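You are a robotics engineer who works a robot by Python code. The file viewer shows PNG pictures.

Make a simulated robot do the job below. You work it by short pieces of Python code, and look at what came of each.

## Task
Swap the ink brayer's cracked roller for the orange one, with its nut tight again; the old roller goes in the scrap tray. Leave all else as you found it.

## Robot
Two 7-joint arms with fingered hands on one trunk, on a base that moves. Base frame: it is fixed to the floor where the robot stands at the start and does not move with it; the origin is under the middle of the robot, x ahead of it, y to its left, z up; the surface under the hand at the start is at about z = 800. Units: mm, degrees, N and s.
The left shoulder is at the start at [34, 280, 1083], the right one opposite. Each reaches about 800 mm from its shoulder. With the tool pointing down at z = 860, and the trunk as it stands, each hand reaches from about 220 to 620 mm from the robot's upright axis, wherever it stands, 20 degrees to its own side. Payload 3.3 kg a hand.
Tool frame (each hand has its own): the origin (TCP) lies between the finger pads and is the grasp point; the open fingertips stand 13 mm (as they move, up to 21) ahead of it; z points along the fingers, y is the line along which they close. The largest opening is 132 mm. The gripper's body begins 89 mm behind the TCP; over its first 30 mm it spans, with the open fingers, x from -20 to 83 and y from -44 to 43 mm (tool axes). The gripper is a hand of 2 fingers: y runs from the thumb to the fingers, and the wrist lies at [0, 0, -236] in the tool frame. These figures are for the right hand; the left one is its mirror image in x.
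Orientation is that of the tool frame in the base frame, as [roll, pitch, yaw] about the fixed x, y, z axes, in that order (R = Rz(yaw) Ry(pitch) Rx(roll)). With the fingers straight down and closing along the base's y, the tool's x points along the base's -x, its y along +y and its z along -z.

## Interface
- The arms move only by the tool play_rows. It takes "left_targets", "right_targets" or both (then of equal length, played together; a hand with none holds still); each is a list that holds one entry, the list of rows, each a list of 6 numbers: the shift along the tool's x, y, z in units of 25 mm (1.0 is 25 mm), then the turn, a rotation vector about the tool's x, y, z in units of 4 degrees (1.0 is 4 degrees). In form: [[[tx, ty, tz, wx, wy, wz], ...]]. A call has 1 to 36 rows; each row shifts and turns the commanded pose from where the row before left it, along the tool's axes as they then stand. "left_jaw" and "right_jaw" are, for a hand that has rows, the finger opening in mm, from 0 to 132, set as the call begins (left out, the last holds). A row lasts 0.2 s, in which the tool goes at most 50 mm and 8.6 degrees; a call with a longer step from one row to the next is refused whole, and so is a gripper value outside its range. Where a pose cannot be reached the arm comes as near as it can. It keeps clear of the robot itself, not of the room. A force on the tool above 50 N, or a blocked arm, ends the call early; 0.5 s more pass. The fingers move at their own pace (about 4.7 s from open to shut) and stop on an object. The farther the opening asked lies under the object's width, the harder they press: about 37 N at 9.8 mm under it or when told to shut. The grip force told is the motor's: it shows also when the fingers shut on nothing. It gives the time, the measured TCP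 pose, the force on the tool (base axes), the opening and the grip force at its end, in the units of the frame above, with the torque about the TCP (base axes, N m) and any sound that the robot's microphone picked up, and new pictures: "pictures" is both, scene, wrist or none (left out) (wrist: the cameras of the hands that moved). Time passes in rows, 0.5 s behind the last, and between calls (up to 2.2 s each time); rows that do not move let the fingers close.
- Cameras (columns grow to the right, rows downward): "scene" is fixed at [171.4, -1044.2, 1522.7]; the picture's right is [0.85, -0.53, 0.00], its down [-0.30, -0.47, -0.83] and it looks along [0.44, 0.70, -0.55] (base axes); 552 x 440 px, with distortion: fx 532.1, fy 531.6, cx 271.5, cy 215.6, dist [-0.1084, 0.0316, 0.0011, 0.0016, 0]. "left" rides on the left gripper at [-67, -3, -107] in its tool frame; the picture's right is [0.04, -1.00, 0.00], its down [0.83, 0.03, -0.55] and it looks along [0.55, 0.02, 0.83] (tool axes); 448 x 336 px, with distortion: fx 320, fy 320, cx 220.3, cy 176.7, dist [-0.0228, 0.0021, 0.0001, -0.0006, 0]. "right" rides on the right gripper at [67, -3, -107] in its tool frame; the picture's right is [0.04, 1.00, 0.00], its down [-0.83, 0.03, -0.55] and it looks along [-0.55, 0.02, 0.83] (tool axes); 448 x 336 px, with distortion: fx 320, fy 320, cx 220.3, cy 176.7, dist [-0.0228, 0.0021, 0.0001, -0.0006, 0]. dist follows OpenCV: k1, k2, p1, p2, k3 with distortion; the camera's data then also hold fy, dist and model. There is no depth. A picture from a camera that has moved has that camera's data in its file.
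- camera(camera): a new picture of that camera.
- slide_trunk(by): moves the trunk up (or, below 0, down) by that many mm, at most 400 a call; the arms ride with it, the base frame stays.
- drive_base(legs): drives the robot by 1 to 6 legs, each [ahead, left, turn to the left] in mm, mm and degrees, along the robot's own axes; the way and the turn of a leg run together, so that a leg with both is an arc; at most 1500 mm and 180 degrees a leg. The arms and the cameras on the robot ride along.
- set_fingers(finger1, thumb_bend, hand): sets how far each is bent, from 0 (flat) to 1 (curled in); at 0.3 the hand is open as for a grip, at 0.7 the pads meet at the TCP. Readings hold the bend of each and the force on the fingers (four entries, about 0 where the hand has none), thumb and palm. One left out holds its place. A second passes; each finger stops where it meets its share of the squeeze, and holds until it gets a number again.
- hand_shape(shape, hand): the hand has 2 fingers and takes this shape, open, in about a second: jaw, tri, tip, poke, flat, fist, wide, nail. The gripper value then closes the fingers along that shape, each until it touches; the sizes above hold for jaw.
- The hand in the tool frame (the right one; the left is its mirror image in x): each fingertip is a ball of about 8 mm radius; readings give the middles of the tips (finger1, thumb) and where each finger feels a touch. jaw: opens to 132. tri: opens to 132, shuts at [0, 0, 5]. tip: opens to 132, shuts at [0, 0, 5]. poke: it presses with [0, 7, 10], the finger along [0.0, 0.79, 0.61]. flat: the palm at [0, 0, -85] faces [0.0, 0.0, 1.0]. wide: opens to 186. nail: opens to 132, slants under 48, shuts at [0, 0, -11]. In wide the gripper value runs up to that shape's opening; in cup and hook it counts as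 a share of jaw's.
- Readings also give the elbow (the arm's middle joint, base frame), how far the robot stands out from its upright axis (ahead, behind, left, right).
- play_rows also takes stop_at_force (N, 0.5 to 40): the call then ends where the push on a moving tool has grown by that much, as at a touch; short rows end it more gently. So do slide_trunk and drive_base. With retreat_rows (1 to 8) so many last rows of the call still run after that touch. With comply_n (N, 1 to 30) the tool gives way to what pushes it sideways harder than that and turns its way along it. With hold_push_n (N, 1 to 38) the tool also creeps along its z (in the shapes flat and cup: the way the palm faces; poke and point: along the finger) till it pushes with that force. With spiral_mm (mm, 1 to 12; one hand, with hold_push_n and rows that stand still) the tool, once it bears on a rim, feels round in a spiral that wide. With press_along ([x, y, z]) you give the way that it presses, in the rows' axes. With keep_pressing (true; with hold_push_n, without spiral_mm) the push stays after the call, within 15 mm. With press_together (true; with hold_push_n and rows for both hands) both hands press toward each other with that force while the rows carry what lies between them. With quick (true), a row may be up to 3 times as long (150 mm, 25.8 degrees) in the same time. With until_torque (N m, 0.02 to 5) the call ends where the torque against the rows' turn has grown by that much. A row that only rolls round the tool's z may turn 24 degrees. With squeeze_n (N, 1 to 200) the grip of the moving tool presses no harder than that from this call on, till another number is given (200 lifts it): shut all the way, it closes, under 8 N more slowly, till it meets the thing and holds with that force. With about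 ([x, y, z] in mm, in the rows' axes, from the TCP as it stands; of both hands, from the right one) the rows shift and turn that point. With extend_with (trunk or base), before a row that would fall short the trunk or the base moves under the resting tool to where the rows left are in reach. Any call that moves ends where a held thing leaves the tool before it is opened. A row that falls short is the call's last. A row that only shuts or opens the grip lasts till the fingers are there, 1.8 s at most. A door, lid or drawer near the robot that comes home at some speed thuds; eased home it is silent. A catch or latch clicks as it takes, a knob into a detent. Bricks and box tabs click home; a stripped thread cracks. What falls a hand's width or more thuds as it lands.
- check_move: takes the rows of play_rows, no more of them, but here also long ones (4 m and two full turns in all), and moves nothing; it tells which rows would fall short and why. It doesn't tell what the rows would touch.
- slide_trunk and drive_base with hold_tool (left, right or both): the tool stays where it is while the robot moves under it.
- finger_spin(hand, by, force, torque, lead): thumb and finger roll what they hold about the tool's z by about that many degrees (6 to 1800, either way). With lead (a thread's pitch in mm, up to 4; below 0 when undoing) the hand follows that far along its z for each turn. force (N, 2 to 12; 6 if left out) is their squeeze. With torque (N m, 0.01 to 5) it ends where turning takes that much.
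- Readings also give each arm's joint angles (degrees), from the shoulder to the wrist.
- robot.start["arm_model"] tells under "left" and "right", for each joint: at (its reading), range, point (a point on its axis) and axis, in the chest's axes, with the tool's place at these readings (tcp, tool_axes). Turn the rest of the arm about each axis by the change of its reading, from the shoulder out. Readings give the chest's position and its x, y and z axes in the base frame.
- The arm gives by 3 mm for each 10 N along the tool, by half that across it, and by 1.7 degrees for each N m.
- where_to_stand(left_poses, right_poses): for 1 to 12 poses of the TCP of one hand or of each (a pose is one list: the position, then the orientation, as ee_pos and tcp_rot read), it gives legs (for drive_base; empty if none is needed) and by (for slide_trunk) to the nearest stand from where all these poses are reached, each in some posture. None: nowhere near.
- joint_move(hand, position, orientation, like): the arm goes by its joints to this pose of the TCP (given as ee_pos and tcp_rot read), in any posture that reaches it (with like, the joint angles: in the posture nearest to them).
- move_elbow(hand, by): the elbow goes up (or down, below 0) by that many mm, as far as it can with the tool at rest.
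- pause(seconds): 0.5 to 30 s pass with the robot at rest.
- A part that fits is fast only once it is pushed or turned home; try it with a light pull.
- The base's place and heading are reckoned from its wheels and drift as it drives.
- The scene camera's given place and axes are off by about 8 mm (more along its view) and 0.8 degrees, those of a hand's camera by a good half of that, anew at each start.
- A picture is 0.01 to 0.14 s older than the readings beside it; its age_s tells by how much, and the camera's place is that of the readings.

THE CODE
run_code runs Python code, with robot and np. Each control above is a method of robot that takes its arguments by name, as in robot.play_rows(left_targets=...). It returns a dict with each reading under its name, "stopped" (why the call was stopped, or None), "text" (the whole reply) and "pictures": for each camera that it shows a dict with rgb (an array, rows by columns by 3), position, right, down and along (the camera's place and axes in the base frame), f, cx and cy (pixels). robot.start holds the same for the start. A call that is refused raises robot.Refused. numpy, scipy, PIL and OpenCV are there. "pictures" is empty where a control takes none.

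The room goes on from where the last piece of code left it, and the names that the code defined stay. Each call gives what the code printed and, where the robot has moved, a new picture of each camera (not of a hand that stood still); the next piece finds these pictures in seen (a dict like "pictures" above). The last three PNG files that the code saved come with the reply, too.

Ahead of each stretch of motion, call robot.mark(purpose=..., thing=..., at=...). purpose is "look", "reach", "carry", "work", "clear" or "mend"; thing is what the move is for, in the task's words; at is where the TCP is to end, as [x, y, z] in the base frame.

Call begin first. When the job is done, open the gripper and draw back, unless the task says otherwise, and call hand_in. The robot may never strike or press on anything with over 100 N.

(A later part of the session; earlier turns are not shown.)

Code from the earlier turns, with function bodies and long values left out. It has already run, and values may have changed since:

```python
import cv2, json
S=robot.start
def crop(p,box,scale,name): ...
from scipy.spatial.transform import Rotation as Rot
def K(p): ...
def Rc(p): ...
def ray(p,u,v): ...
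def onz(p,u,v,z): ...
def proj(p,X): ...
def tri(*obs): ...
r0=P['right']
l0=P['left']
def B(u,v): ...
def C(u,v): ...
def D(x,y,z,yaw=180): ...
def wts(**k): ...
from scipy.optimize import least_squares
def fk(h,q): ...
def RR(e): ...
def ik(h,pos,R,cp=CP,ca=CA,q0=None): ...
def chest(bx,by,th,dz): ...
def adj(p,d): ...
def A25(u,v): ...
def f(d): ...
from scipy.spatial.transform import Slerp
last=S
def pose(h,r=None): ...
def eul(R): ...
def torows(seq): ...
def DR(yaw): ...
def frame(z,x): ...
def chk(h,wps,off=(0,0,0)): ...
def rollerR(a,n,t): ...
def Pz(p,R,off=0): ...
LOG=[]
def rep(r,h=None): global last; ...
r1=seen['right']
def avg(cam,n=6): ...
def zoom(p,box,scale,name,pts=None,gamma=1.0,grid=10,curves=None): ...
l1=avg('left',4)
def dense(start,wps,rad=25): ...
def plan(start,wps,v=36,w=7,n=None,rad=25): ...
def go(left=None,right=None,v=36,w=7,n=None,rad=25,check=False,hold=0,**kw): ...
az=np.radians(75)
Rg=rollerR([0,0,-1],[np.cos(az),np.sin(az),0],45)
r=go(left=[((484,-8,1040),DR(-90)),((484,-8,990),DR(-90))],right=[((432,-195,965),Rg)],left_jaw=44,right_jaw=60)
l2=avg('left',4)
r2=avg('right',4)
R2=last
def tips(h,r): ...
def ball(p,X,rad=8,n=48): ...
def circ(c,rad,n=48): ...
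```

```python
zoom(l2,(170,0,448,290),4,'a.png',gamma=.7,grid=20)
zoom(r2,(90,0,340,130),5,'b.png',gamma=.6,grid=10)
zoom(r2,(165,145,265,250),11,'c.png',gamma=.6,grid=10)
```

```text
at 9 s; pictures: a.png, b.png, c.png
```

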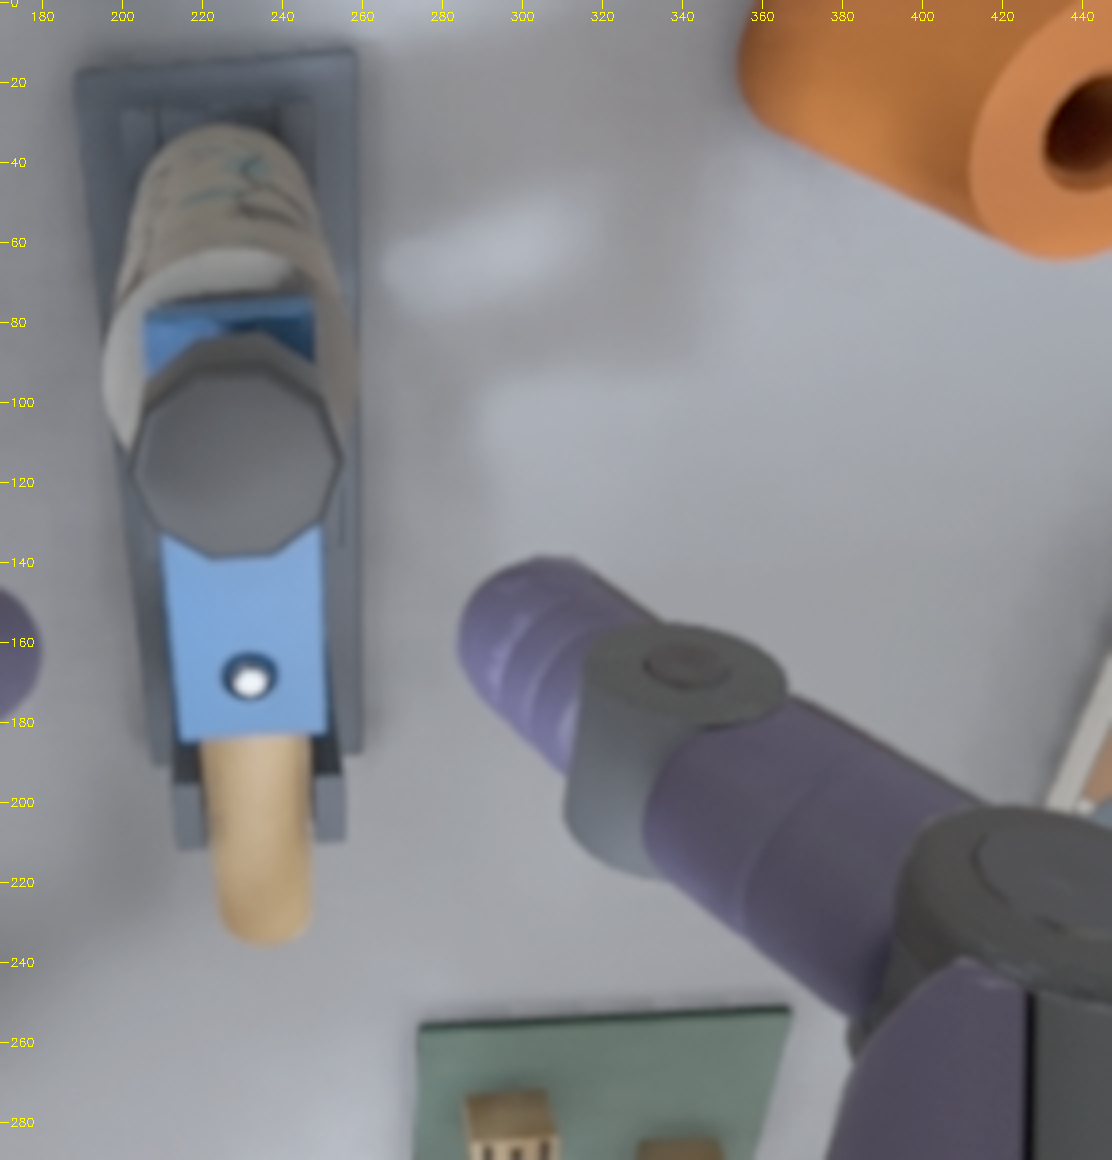

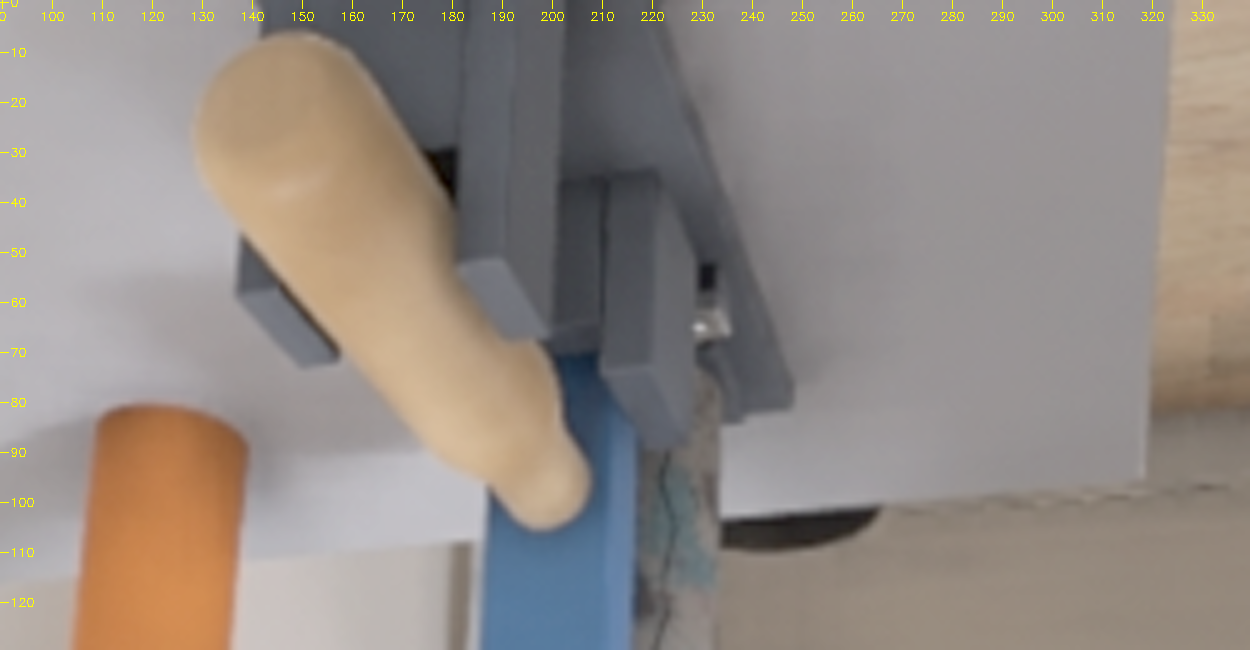

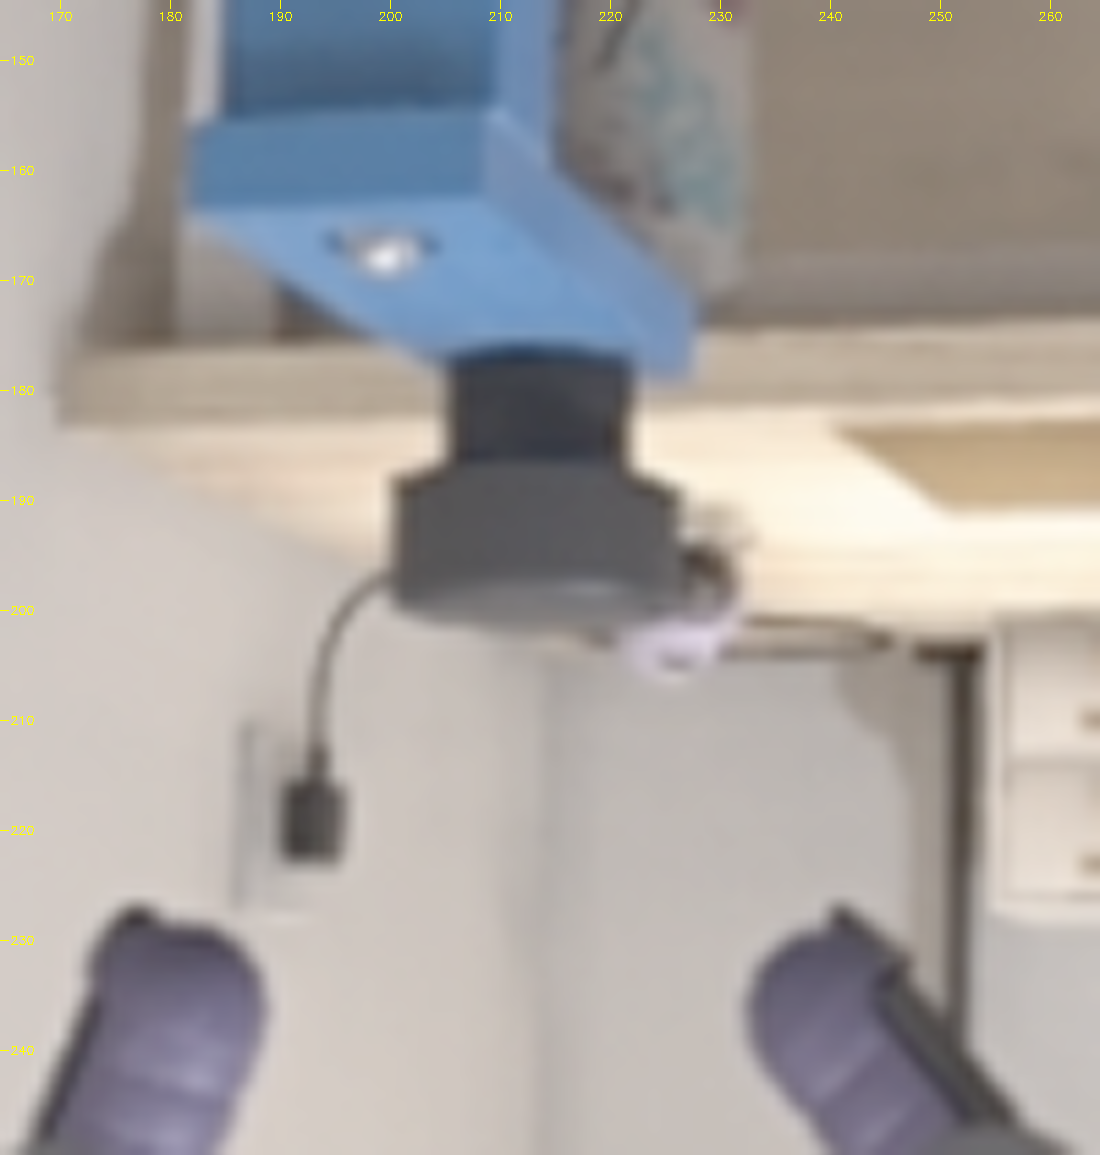

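```python
def orth(M): U,_,V=np.linalg.svd(M);return U@V
MN={'left':(np.array([-66.8,-2.7,-106.7]),orth(np.array([[0.041,-0.9992,0.0019],[0.8335,0.033,-0.5515],[0.551,0.024,0.8342]]).T)),
    'right':(np.array([66.6,-2.6,-106.9]),orth(np.array([[0.0402,0.9992,0.001],[-0.8333,0.034,-0.5518],[-0.5513,0.0215,0.834]]).T))}
def rv(d): return cv2.Rodrigues(np.radians(np.array(d,float)))[0]
def tcp_of(h,p,r):
    t,M=MN[h];R=orth(Rc(p)@M.T);x=p['position']-R@t;x2,R2_=pose(h,r);return (x+x2)/2,orth(R+R2_)
R1=LOG[1]
V={'l0':('left',l0,S,1),'r0':('right',r0,S,1),'l1':('left',l1,R1,0),'r1':('right',r1,R1,0),'l2':('left',l2,R2,0),'r2':('right',r2,R2,0)}
O={'nut':{'l2':(228.5,115.8),'r2':(213,199.6),'l1':(111.3,112.5)},
 'hole':{'l2':(232,168.6),'r2':(199.3,166.6),'l1':(165.8,100),'r0':C(986,697)},
 'pmm':{'l2':(214.3,185.2),'r2':(208.5,162.5),'l1':(180.5,111),'r0':C(943,660)},
 'ppm':{'l2':(251,182.8),'r2':(181.7,163.7),'l1':(176.7,87),'r0':C(930,730)},
 'pmp':{'l2':(205.4,80.5),'r2':(227.5,179)},
 'ppp':{'l2':(247.8,77.8),'l1':(103.3,91.7)},
 'bmp':{'l2':(188.6,18.5),'r2':(248.3,81),'r0':C(1122,386)},
 'bpp':{'l2':(258.8,13.7),'l1':(115.5,47)},
 'bmm':{'l2':(207.5,191),'r0':C(594,380)},
 'mat1':{'l2':(274,256.8),'l1':(363.7,8),'r0':C(294,566),'r1':(305,65)},
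 'mat2':{'l2':(367,252.5),'r0':C(346,790)},
 'tab':{'r2':(318.3,95),'l1':(95,147),'l0':(260,67)},
 'or':{'l2':(443,32.5),'r0':C(1088,920)}}
# ball outlines: (view, tip index, inner u, side, top v)
FO=[('l2',0,180,1,143.7),('l2',1,284,-1,138.7),('l0',0,77.5,1,148.5),('l0',1,389.5,-1,135.5),('r2',0,287.3,-1,145.7),('r2',1,135,1,137.8)]
def fproj(p,X):
    Y=(np.atleast_2d(X)-p['position'])@Rc(p);x=Y[:,0]/Y[:,2];y=Y[:,1]/Y[:,2];r=x*x+y*y;k=p['dist'];g=1+k[0]*r+k[1]*r*r
    return np.c_[p['f']*(x*g+2*k[2]*x*y+k[3]*(r+2*x*x))+p['cx'],p['fy']*(y*g+k[2]*(r+2*y*y)+2*k[3]*x*y)+p['cy']]
def mkcam(h,p,x,R,m):
    t,M=MN[h];q=dict(p);q['position']=x+R@(t+m[:3]);q['right'],q['down'],q['along']=(R@rv(m[3:])@M).T;q['tcp']=(x,R);return q
def BA():
    vn=list(V);on=list(O);T0={k:tcp_of(*V[k][:3]) for k in vn}
    X0=np.array([tri(*[(V[k][1],*uv) for k,uv in O[o].items()])[0] for o in on])
    def unpack(z):
        m={'left':z[:6],'right':z[6:12]};dr=z[12:15];e=z[15:15+6*len(vn)].reshape(-1,6);X=X0+z[15+6*len(vn):].reshape(-1,3);cams={}
        for k,ee in zip(vn,e):
            h,p,r,old=V[k];x,R=T0[k];x=x+ee[:3];R=rv(ee[3:])@R
            if old: Z=rv([0,0,dr[2]]);x=Z@x+[dr[0],dr[1],0];R=Z@R
            cams[k]=mkcam(h,p,x,R,m[h])
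        return m,dr,e,X,cams
    def f(z):
        m,dr,e,X,cams=unpack(z);r=[]
        for o,x in zip(on,X):
            for k,uv in O[o].items(): r+=list((fproj(cams[k],x)[0]-uv)/(1.0 if o in('tab','or','mat1') else .5))
        for k,i,u,s,v in FO:
            h=V[k][0];x,R=cams[k]['tcp'];uv=fproj(cams[k],ball(cams[k],x+R@(np.array(V[k][2][h+'_fingertips'][i])*[0,1,1])))
            r+=[((uv[:,0].max() if s>0 else uv[:,0].min())-u)/1.3,(uv[:,1].min()-v)/1.3]
        x,R=cams['l2']['tcp']
        for i,uv in enumerate([(240.7,236.7),(180.7,236.2)]): r+=list((fproj(cams['r2'],x+R@np.array(R2['left_fingertips'][i]))[0]-uv)/.8)
        r+=list(z[:12]/([3,3,3,.5,.5,.5]*2))+list(dr/[3,3,.4])+list((e/[.5,.5,.5,.1,.1,.1]).ravel())
        return np.array(r)
    s=least_squares(f,np.zeros(15+6*len(vn)+3*len(on)));m,dr,e,X,cams=unpack(s.x)
    sd=np.sqrt(np.diag(np.linalg.inv(s.jac.T@s.jac)))
    print('chi2',2*s.cost,'dof',len(s.fun)-len(s.x),'max',np.abs(s.fun).max());print({k:v.round(2).tolist() for k,v in m.items()},dr)
    for o,x,d in zip(on,X,sd[15+6*len(vn):].reshape(-1,3)): print(o,x,d)
    return m,dict(zip(on,X)),cams
MM,PT,CAM=BA()
print(CAM['l2']['tcp'][0],eul(CAM['l2']['tcp'][1]))
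c=CAM['r2']
for uv in [(213,189.3),(213.5,177.8)]:
    o,d=ray(c,*uv);print(o+d*(PT['nut'][1]-o[1])/d[1])
print('nut dia',onz(CAM['l2'],202,118,PT['nut'][2]-1),onz(CAM['l2'],255.3,114.5,PT['nut'][2]-1))
```

```text
chi2 29.221154876362 dof 51 max 1.2666968507463598
{'left': [-1.69, 3.22, -3.32, -0.22, -0.05, 0.14], 'right': [-2.83, 3.21, 3.62, 0.07, 0.36, 0.17]} [ 1.3  3.4 -0.1]
nut [483.3  -2.3 948.6] [0.5 0.5 0.7]
hole [484.4 -48.2 926. ] [0.5 0.5 0.6]
pmm [472.4 -61.  926. ] [0.5 0.5 0.6]
ppm [496.5 -59.9 925.9] [0.5 0.5 0.6]
pmp [471.3   9.3 925.5] [0.5 0.6 0.8]
ppp [494.7   9.5 924.6] [0.5 0.6 1. ]
bmp [452.9  26.1 805.5] [0.7 0.7 1.1]
bpp [511.7  27.3 807.6] [0.7 0.8 2. ]
bmm [ 456.8 -152.7  806.2] [0.8 0.9 1.7]
mat1 [ 539.4 -268.5  802.4] [1.  1.1 1.9]
mat2 [ 662.2 -265.5  803.9] [2.  2.1 2.5]
tab [370.5  94.1 797.4] [1.1 1.4 1.7]
or [611.4  24.1 899.3] [1.4 0.9 1.7]
[483.2  -6.7 991.4] [-179.9   -0.2  -90.2]
[483.6  -2.3 938.2]
[483.5  -2.3 926.3]
nut dia [469.6  -3.3 947.6] [497.   -2.5 947.6]
at 9 s; pictures: none, as the robot has not moved
```

```python
def cam(h,p=None,r=None,n=3):
    p=p or avg(h,n);x,R=tcp_of(h,p,r or last);return mkcam(h,p,x,R,MM[h])
def ony(c,u,v,y):
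    o,d=ray(c,u,v);return o+d*(y-o[1])/d[1]
AX=np.array([483.4,-2.3])
robot.mark(purpose='reach',thing="ink brayer's nut",at=[483.4,-2.3,949])
r=go(left=[((483.6,-2.5,970),DR(-101)),((483.6,-2.5,949.5),DR(-106.5))],v=14,w=6,left_jaw=38)
l3=cam('left');r3=cam('right');R3=r
print(l3['tcp'][0],r['left_fingertips'])
zoom(l3,(140,90,330,230),5,'a.png',gamma=.7,curves=[circ((*AX,948),13.5)]+[ball(l3,X) for X in tips('left',r)])
zoom(r3,(165,145,265,250),9,'b.png',gamma=.6,pts=[(*AX,948.6)])
```

```text
t 10.6 stopped: None
  left pos [481.5, -2.4, 949.1] rot [179.4, 0.1, -106.2] F [0.0, -0.8, 0.3] M [0.04, 0.02, 0.01] w 39.1 gf 0.0
  extra {"left joints allow a turn about the tool's z of": [150.0, -190.0]}
[481.7  -2.  950.2] [[0.5, 28.1, 5.2], [0.0, -28.7, 3.5]]
at 11 s; pictures: scene, left, a.png, b.png
```

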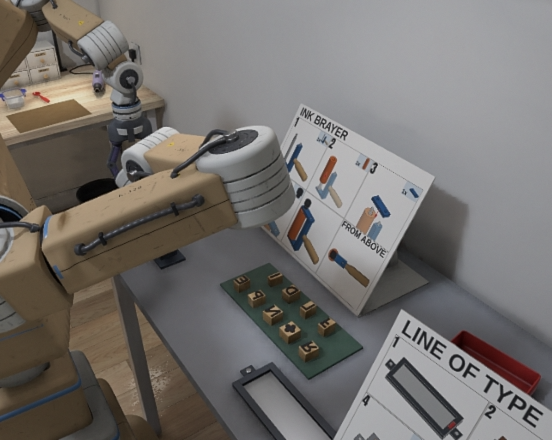

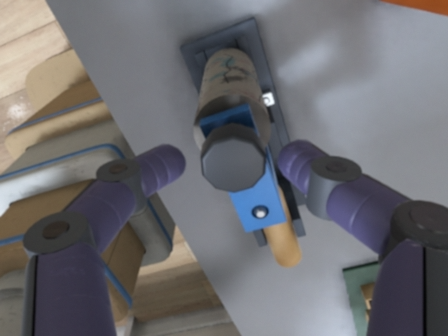

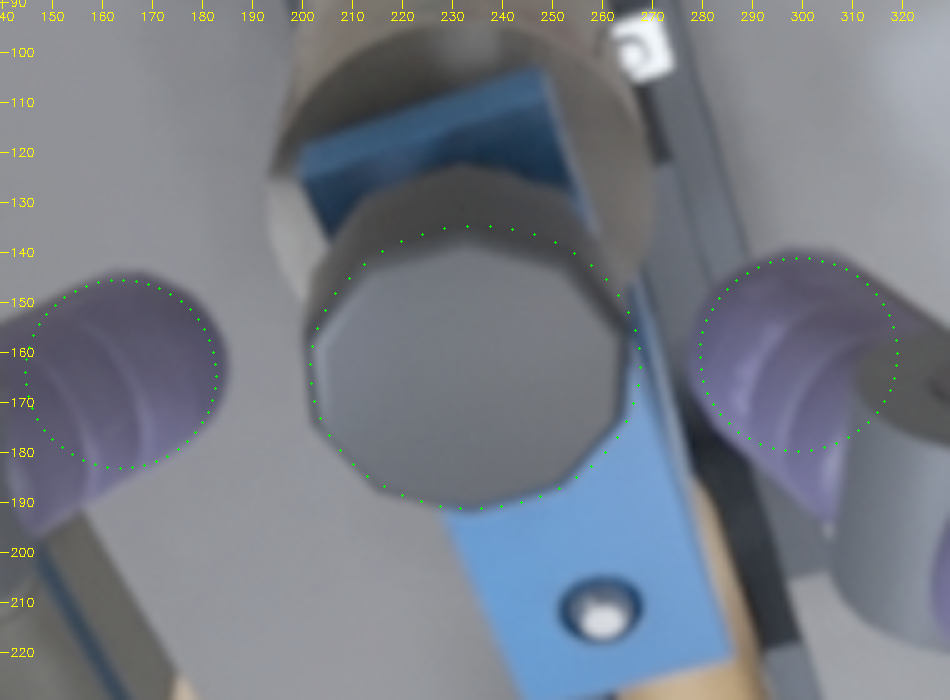

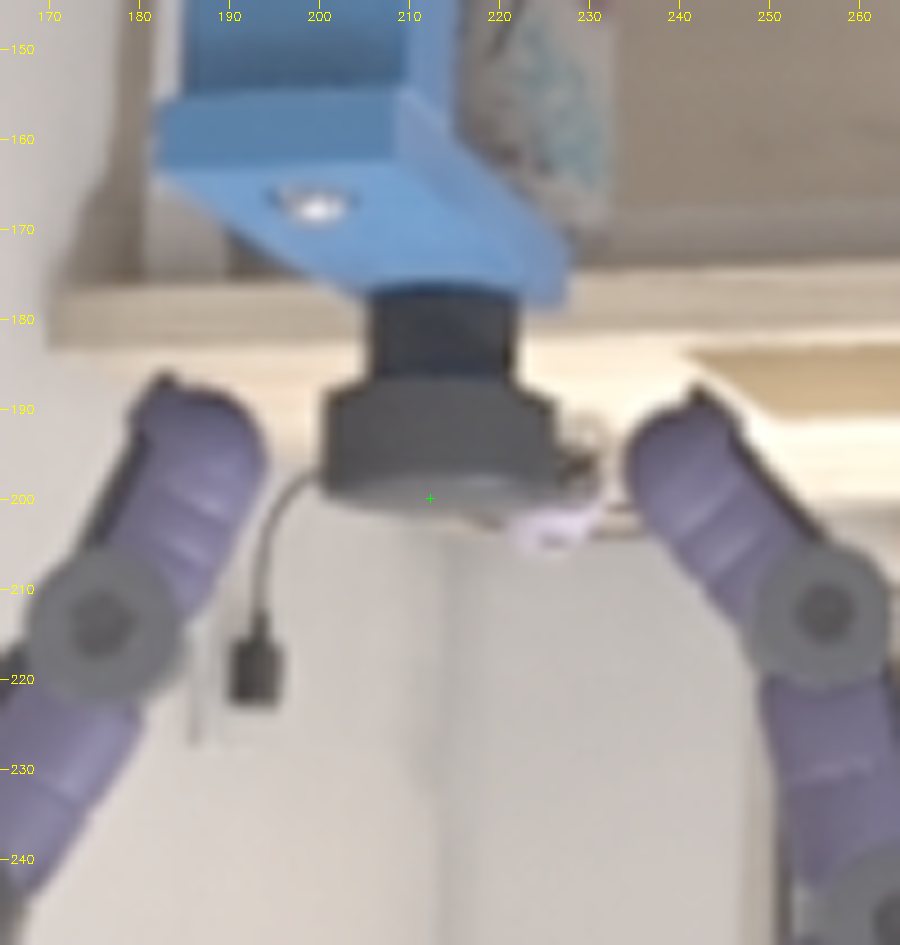

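```python
robot.mark(purpose='work',thing="ink brayer's nut",at=[483,-2,951])
r=rep(robot.finger_spin(hand='left',by=-360,force=10,torque=0.5,lead=-1.5),'left');print(r['text'])
l4=cam('left');r4=cam('right')
zoom(l4,(140,90,330,230),5,'a.png',gamma=.7)
zoom(r4,(165,145,265,250),9,'b.png',gamma=.6,pts=[(*AX,948.6)])
```

```text
t 40.8 stopped: None
  left pos [481.0, -1.8, 951.0] rot [179.9, 0.4, -106.6] F [-0.7, 0.6, -0.6] M [0.0, 0.01, 0.01] w 29.9 gf 0.0
  extra {'left_mean force': [0.34, -0.12, -0.11], 'right_mean force': [0.05, 0.0, 0.15], 'fingers rolled': -360.0, 'strokes': 4}
t: 40.8
left_ee_pos: [481.0, -1.8, 951.0]
left_tcp_rot: [179.9, 0.4, -106.6]
left_force: [-0.7, 0.6, -0.6]
left_mean force: [0.34, -0.12, -0.11]
left_moment: [0.0, 0.01, 0.01]
left_grip_width: 29.9
left_grip_force: 0.0
left_shape: tip
left_bend: [0.61, 0.61]
left_finger forces: [0.0, 0.0, 0.0, 0.0, 0.0, 0.0]
left_fingertips: [[-0.7, 23.3, 4.7], [-0.1, -23.8, 5.1]]
left_joint angles: [121.5, 32.2, -107.0, 117.4, -78.3, 21.4, -22.6]
left_elbow: [388.9, 182.4, 1284.7]
right_ee_pos: [430.4, -197.5, 964.6]
right_tcp_rot: [179.7, 44.8, -105.3]
right_force: [-0.8, -0.5, 0.1]
right_mean force: [0.05, 0.0, 0.15]
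right_moment: [0.01, -0.02, -0.01]
right_grip_width: 59.3
right_grip_force: 0.0
right_shape: jaw
right_bend: [0.52, 0.52]
right_finger forces: [0.0, 0.0, 0.0, 0.1, 0.0, 0.0]
right_fingertips: [[0.1, 37.5, 5.3], [0.5, -38.3, 4.7]]
right_joint angles: [109.7, 21.3, -103.6, 132.4, -36.4, -18.0, 31.4]
right_elbow: [422.3, -591.7, 1241.9]
trunk travel left (down, up): [-444.0, 317.0]
robot x, y, heading: [130.2, -230.3, -0.4]
stands out: [416.0, 302.0, 478.0, 426.0]
chest position: [140.5, -228.0, 1162.8]
chest axes: [[0.9992, -0.0069, -0.039], [0.0069, 1.0, -0.0005], [0.039, 0.0002, 0.9992]]
fingers rolled: -360.0
strokes: 4
at 41 s; pictures: scene, left, a.png, b.png
```

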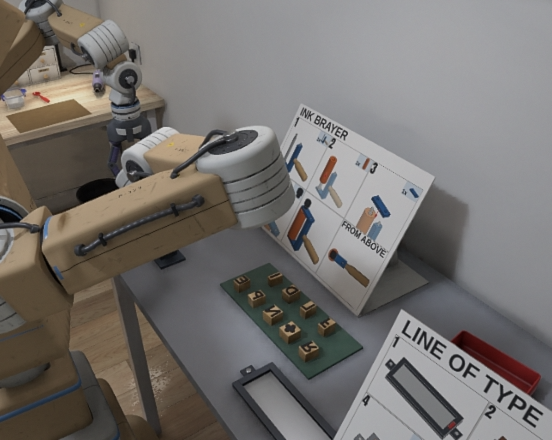

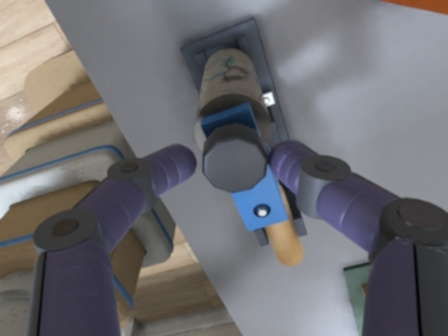

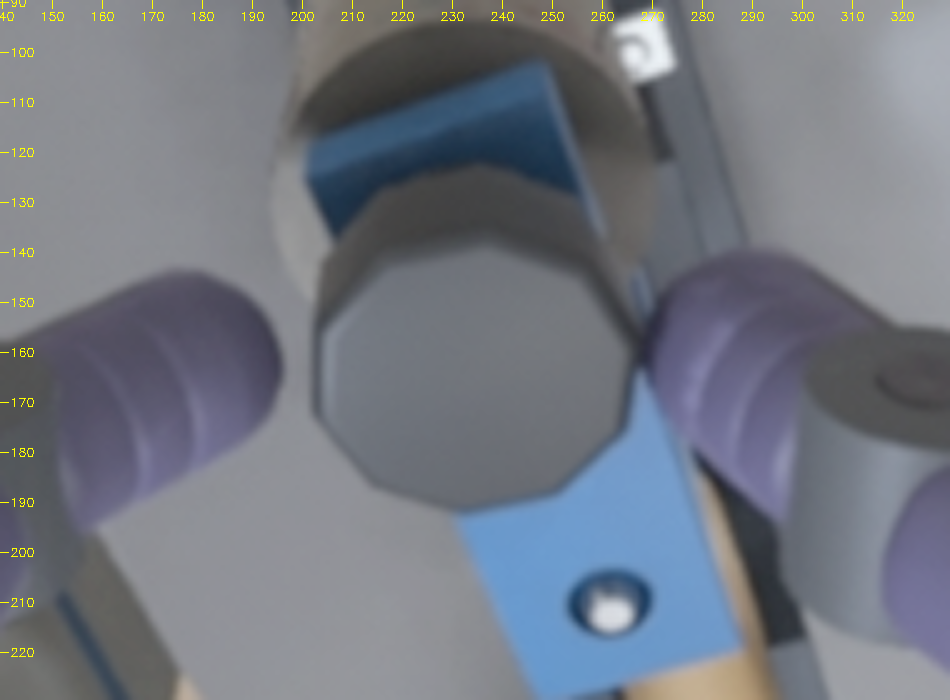

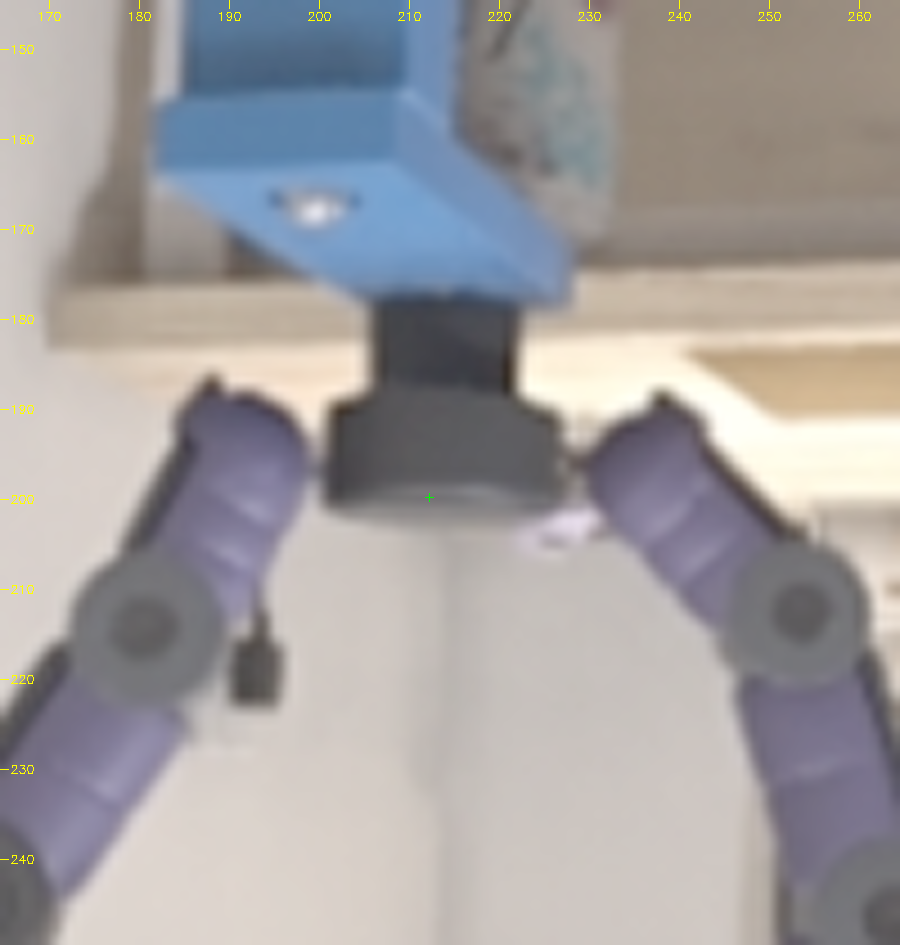

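```python
def shift(a,b,box):
    x0,y0,x1,y1=box;g=lambda p:cv2.cvtColor(p['rgb'],cv2.COLOR_RGB2GRAY).astype(np.float32)
    W=np.array([[1,0,x0],[0,1,y0]],np.float32)
    cc,W=cv2.findTransformECC(g(a)[y0:y1,x0:x1],g(b),W,cv2.MOTION_TRANSLATION,(3,200,1e-6),None,1);return (W[:,2]-[x0,y0]).round(2).tolist(),round(cc,3)
print(shift(r3,r4,(203,183,225,205)),shift(r3,r4,(180,90,235,150)))
r=rep(robot.finger_spin(hand='left',by=-1800,force=8,torque=0.5,lead=-1.25),'left');print(r['left_fingertips'])
l5=cam('left');r5=cam('right')
zoom(l5,(140,90,330,230),5,'a.png',gamma=.7)
zoom(r5,(165,145,265,250),9,'b.png',gamma=.6,pts=[(*AX,948.6)])
```

```text
([0.28, 1.32], 0.989) ([0.11, 0.18], 0.996)
t 106.0 stopped: None
  left pos [481.6, -2.6, 953.1] rot [-179.8, -0.2, 63.7] F [-0.4, 0.1, 0.5] M [0.01, -0.01, -0.02] w 30.8 gf 0.0
  extra {'left_mean force': [-0.08, 0.06, -0.07], 'right_mean force': [-0.19, -0.09, -0.2], 'fingers rolled': -1070.0, 'strokes': 7}
[[-0.3, 23.6, 5.3], [-0.1, -23.8, 5.1]]
at 106 s; pictures: scene, left, a.png, b.png
```

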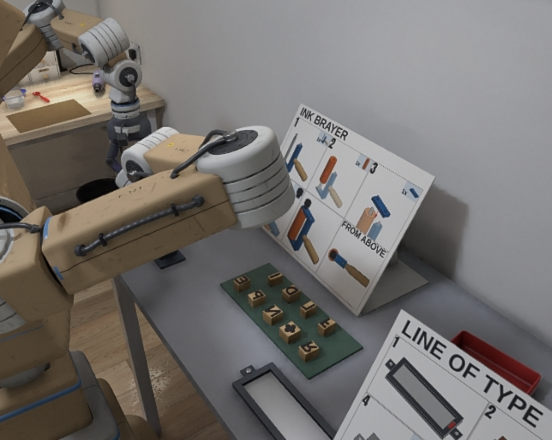

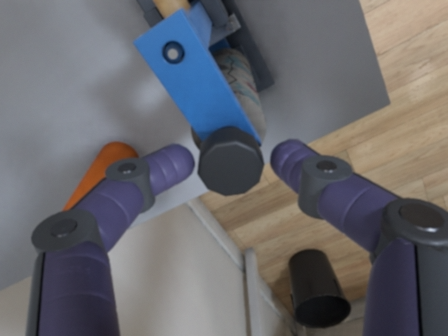

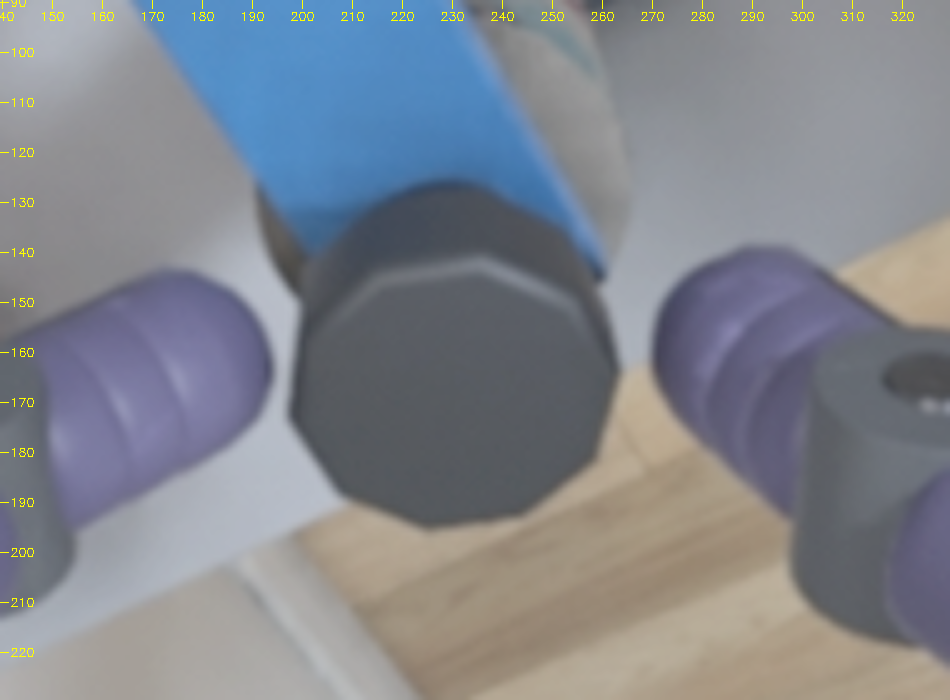

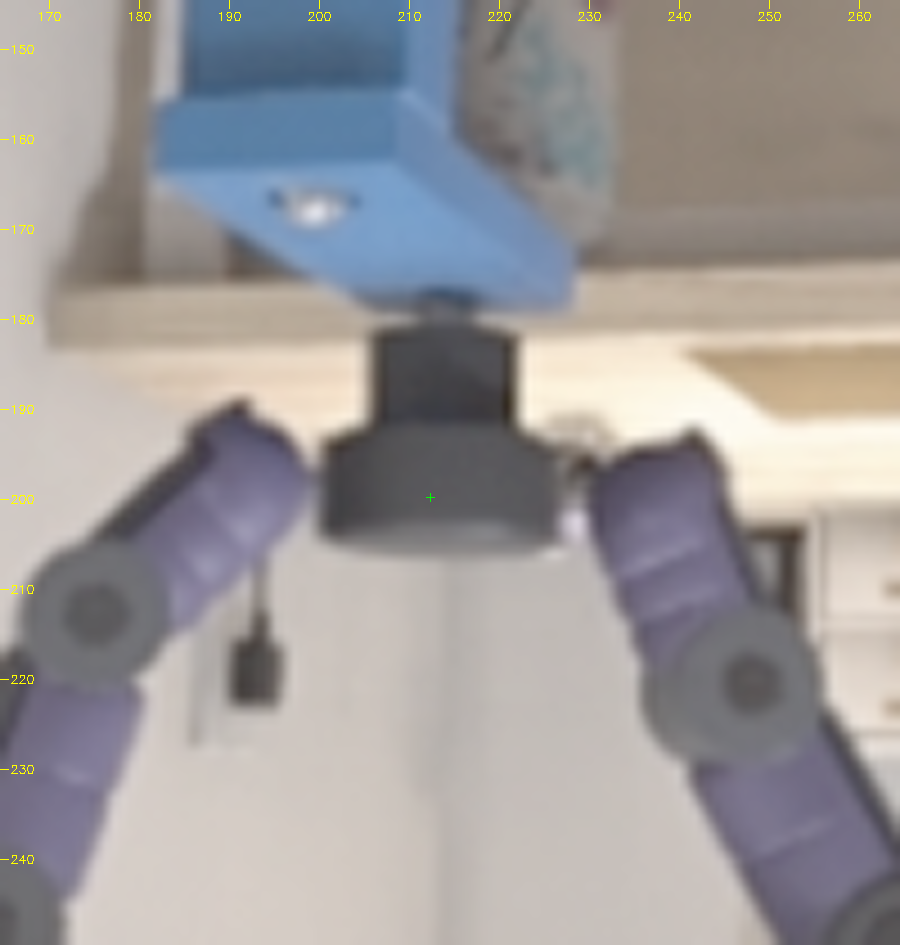

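```python
R5=last
print(last['text']);print(shift(r3,r4,(203,183,225,205)))
print(ony(r5,213.4,204.7,AX[1]),ony(r3,213.2,199.6,AX[1]))
print('nut from l5',onz(l5,230.5,168.7,953.6),'l4',onz(l4,234,165.3,949.8),'l3',onz(l3,233,165.3,948.6),l5['tcp'][0],l4['tcp'][0],l3['tcp'][0])
```

```text
t: 106.0
left_ee_pos: [481.6, -2.6, 953.1]
left_tcp_rot: [-179.8, -0.2, 63.7]
left_force: [-0.4, 0.1, 0.5]
left_mean force: [-0.08, 0.06, -0.07]
left_moment: [0.01, -0.01, -0.02]
left_grip_width: 30.8
left_grip_force: 0.0
left_shape: tip
left_bend: [0.61, 0.61]
left_finger forces: [0.1, 0.0, 0.0, 0.0, 0.0, 0.0]
left_fingertips: [[-0.3, 23.6, 5.3], [-0.1, -23.8, 5.1]]
left_joint angles: [117.7, 33.0, -100.7, 116.6, -83.9, 20.6, 146.7]
left_elbow: [395.2, 183.3, 1269.1]
right_ee_pos: [430.4, -197.5, 964.6]
right_tcp_rot: [179.7, 44.8, -105.3]
right_force: [-0.9, -0.3, -0.5]
right_mean force: [-0.19, -0.09, -0.2]
right_moment: [-0.04, -0.03, 0.03]
right_grip_width: 59.3
right_grip_force: 0.1
right_shape: jaw
right_bend: [0.52, 0.52]
right_finger forces: [0.0, 0.0, 0.0, 0.0, 0.0, 0.0]
right_fingertips: [[0.1, 37.5, 5.3], [0.5, -38.3, 4.7]]
right_joint angles: [109.8, 21.3, -103.6, 132.4, -36.4, -18.0, 31.4]
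right_elbow: [422.6, -594.8, 1239.2]
trunk travel left (down, up): [-444.0, 317.0]
robot x, y, heading: [130.2, -230.4, -0.4]
stands out: [411.0, 302.0, 479.0, 426.0]
chest position: [140.5, -228.0, 1162.4]
chest axes: [[0.9992, -0.0069, -0.0391], [0.0069, 1.0, -0.0005], [0.0391, 0.0002, 0.9992]]
fingers rolled: -1070.0
strokes: 7
([0.28, 1.32], 0.989)
[482.1  -2.3 953.5] [482.4  -2.3 948.4]
nut from l5 [482.2  -1.3 953.6] l4 [483.   -1.9 949.8] l3 [482.8  -2.1 948.6] [482.1  -1.7 953.7] [481.4  -2.  951.1] [481.7  -2.  950.2]
at 106 s; pictures: none, as the robot has not moved
```

```python
AX=np.array([482.7,-1.8])
robot.mark(purpose='work',thing="ink brayer's nut",at=[482.7,-1.8,958])
r=rep(robot.finger_spin(hand='left',by=-1080,force=8,lead=-1.25),'left');print(r['left_fingertips']);print(r['text'][-400:])
l6=cam('left');r6=cam('right');R6=r
zoom(l6,(140,90,330,230),5,'a.png',gamma=.7)
zoom(r6,(165,145,265,250),9,'b.png',gamma=.6,pts=[(*AX,948.6)])
```

```text
t 120.3 stopped: it has come off its thread and is still held
  left pos [479.4, -3.8, 960.6] rot [-179.9, -0.1, 63.8] F [0.0, 0.4, -0.5] M [-0.01, -0.01, 0.02] w 23.8 gf 8.2
  extra {'left_touch': [[0.7, 13.3, 4.4], [0.2, -13.8, 5.1]], 'fingers rolled': -180.0, 'strokes': 2}
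[[0.6, 19.9, 4.6], [-0.1, -19.7, 4.1]]
, -17.9, 31.5]
right_elbow: [422.6, -594.8, 1239.2]
trunk travel left (down, up): [-444.0, 317.0]
robot x, y, heading: [130.2, -230.3, -0.4]
stands out: [408.0, 302.0, 479.0, 426.0]
chest position: [139.5, -228.3, 1160.7]
chest axes: [[0.9992, -0.0069, -0.0393], [0.0069, 1.0, -0.0005], [0.0393, 0.0002, 0.9992]]
fingers rolled: -180.0
strokes: 2
stopped: it has come off its thread and is still held
at 120 s; pictures: scene, left, a.png, b.png
```

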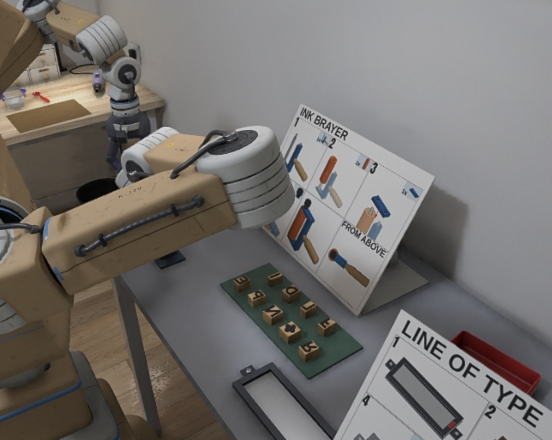

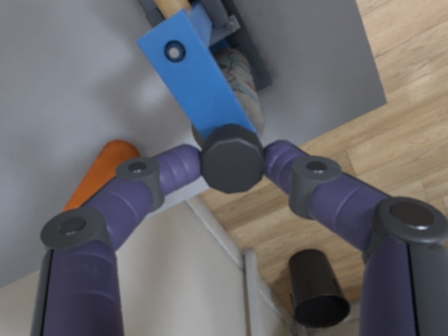

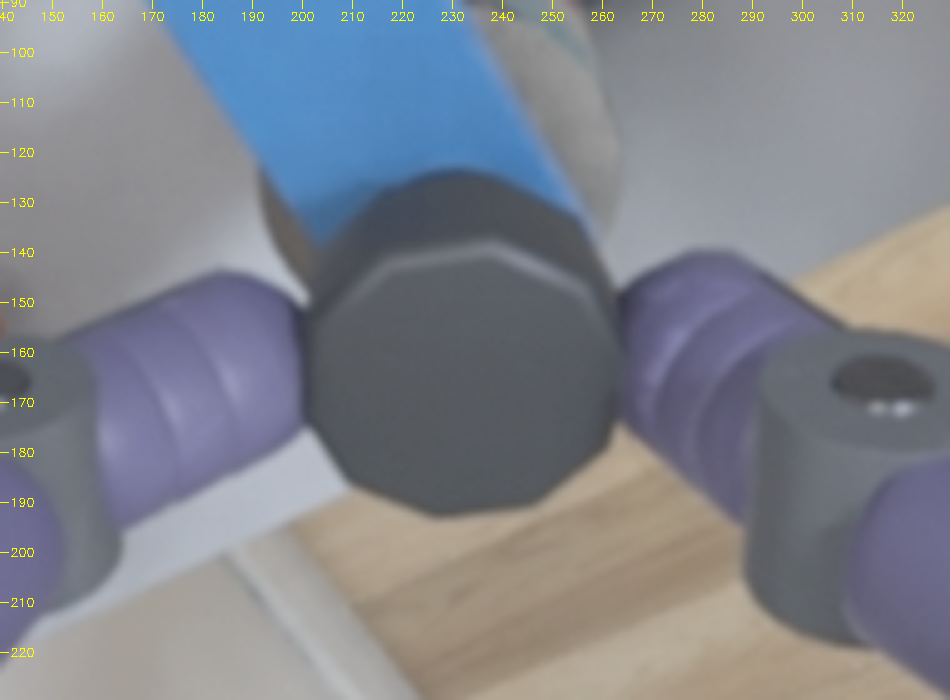

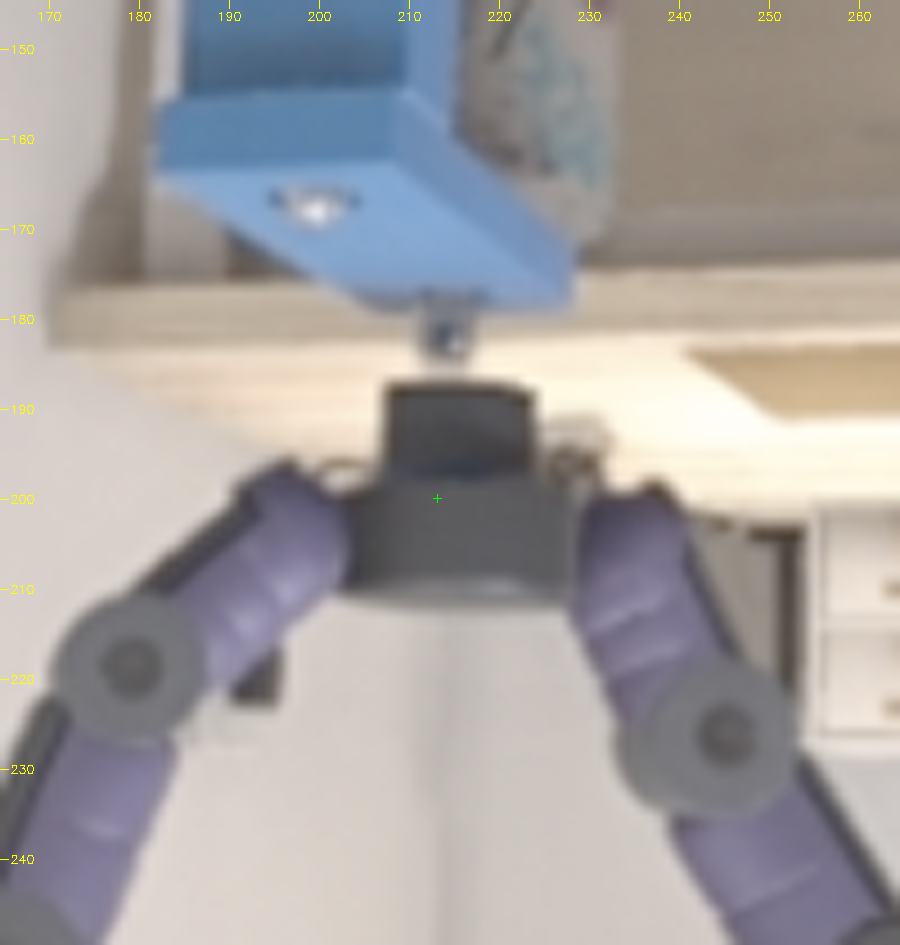

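```python
YW=-88.7
print('nut bottom',ony(r6,215.6,188.5,AX[1]-2),'stud top',ony(r6,214,185,AX[1]),l6['tcp'][0])
W=[((481,-5,982),DR(58),15),((560,-110,945),DR(-45),50),((570,-165,865),DR(YW)),((570,-165,831),DR(YW))]
go(left=W,w=8.4,check=True)
robot.mark(purpose='carry',thing="ink brayer's nut",at=[570,-165,823])
r=go(left=W,w=8.4)
p,R=pose('left')
r=go(left=[(p+[0,0,-14],R)],v=1.5,stop_at_force=2)
l7=cam('left');R7=r;print(l7['tcp'][0])
zoom(l7,(140,90,330,230),5,'a.png',gamma=.7)
```

```text
nut bottom [479.9  -3.8 937.4] stud top [482.2  -1.8 933.4] [480.   -2.7 960.4]
21 rows: every row is in reach
left fingertips at the last pose, as now bent (base frame): [[552.0, -164.0, 825.0], [591.0, -163.0, 826.0]]
t 125.0 stopped: None
  left pos [570.6, -163.8, 830.6] rot [-179.8, -0.4, -88.7] F [0.6, -0.3, -0.3] M [0.02, 0.0, -0.01] w 23.2 gf 37.0
  extra {'left_touch': [[-0.4, 14.1, 3.9], [0.6, -12.7, 4.1]], "left joints allow a turn about the tool's z of": [180.0, -200.0]}
t 127.0 stopped: stopped in row 7 (left hand): the force on the tool changed by as much as was asked; the commanded pose now lies on the row's line, as far along as the tool got
  left pos [571.2, -165.1, 824.3] rot [-179.8, -0.4, -88.6] F [-0.3, -0.2, 2.0] M [0.0, -0.04, -0.01] w 23.2 gf 37.6
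  extra {'left_touch': [[-0.3, 14.2, 4.1], [-0.4, -12.7, 3.6]], "left joints allow a turn about the tool's z of": [180.0, -200.0], 'stopped in row 7 (left hand)': "the force on the tool changed by as much as was asked; the commanded pose now lies on the row's line, as far along as the tool got"}
[ 571.8 -165.2  824.4]
at 127 s; pictures: scene, left, a.png
```

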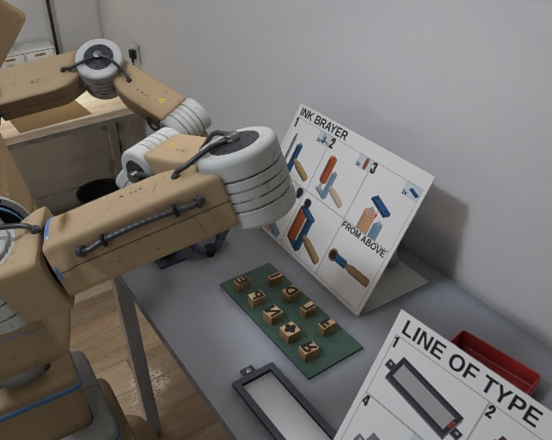

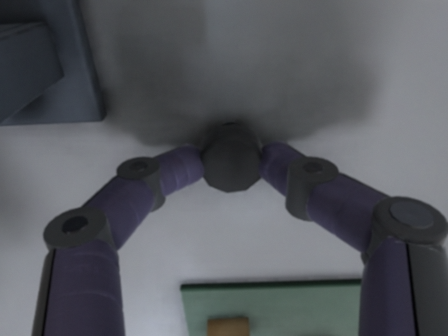

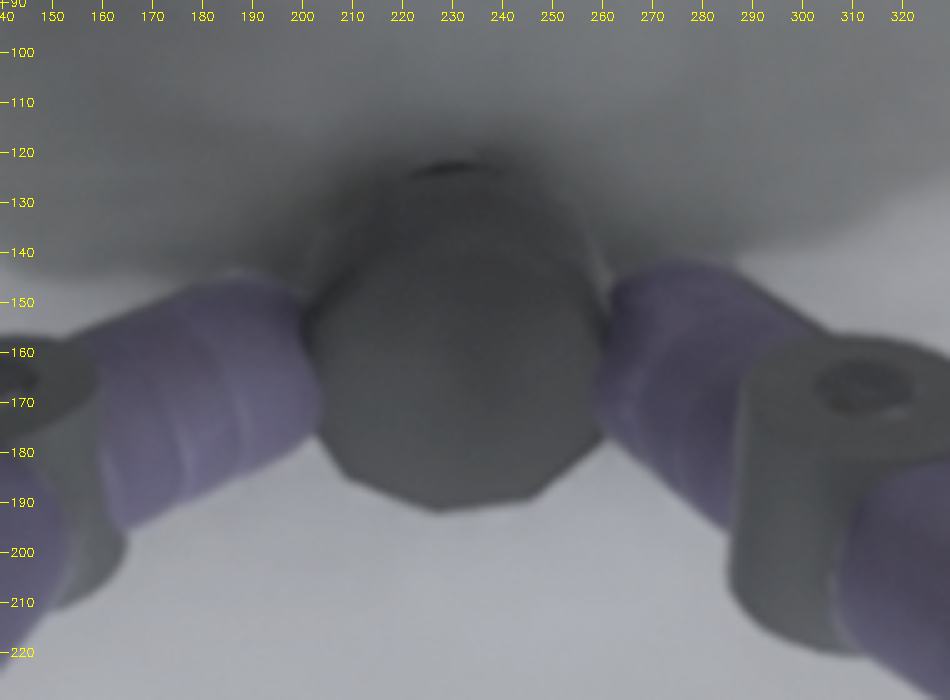

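```python
Z6=[0.]*6
def jaw(h,w,n=1,**kw): return rep(robot.play_rows(**{h+'_targets':[[Z6]*n],h+'_jaw':w},**kw),h)
robot.mark(purpose='clear',thing="ink brayer's nut",at=[571,-165,865])
r=jaw('left',38,pictures='wrist');l8=cam('left',r['pictures']['left']);R8=r
zoom(l8,(140,90,330,230),5,'c.png',gamma=.6)
robot.mark(purpose='reach',thing="ink brayer's side plate",at=[483.3,-25,930])
r=go(left=[((571,-164,875),DR(YW)),((555,-115,965),DR(YW),35),((483.3,-25,972),DR(YW),25),((483.3,-25,930.5),DR(YW))],v=30)
l9=cam('left');r9=cam('right');R9=r;print(l9['tcp'][0],r['left_fingertips'])
zoom(l9,(130,50,330,260),5,'a.png',gamma=.7,pts=[(*AX,934),(483.8,-47.8,926)])
zoom(r9,(160,135,260,220),10,'b.png',gamma=.6,pts=tips('left',r))
```

```text
t 128.6 stopped: None
  left pos [570.1, -162.7, 824.0] rot [-179.8, -0.4, -88.7] F [-0.1, 1.1, 0.6] M [0.0, -0.02, 0.01] w 39.1 gf 0.1
  extra {'left_mean force': [-0.17, 0.01, 0.58], 'right_mean force': [-0.16, -0.05, -0.19], "left joints allow a turn about the tool's z of": [180.0, -200.0]}
t 132.2 stopped: None
  left pos [485.4, -25.4, 930.7] rot [180.0, 0.3, -89.0] F [-0.1, -0.5, 0.4] M [0.04, 0.01, 0.01] w 38.9 gf 0.2
  extra {"left joints allow a turn about the tool's z of": [170.0, -170.0]}
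[486.4 -24.7 930.8] [[0.1, 27.3, 4.8], [-0.7, -27.6, 5.5]]
at 132 s; pictures: scene, left, c.png, a.png, b.png
```

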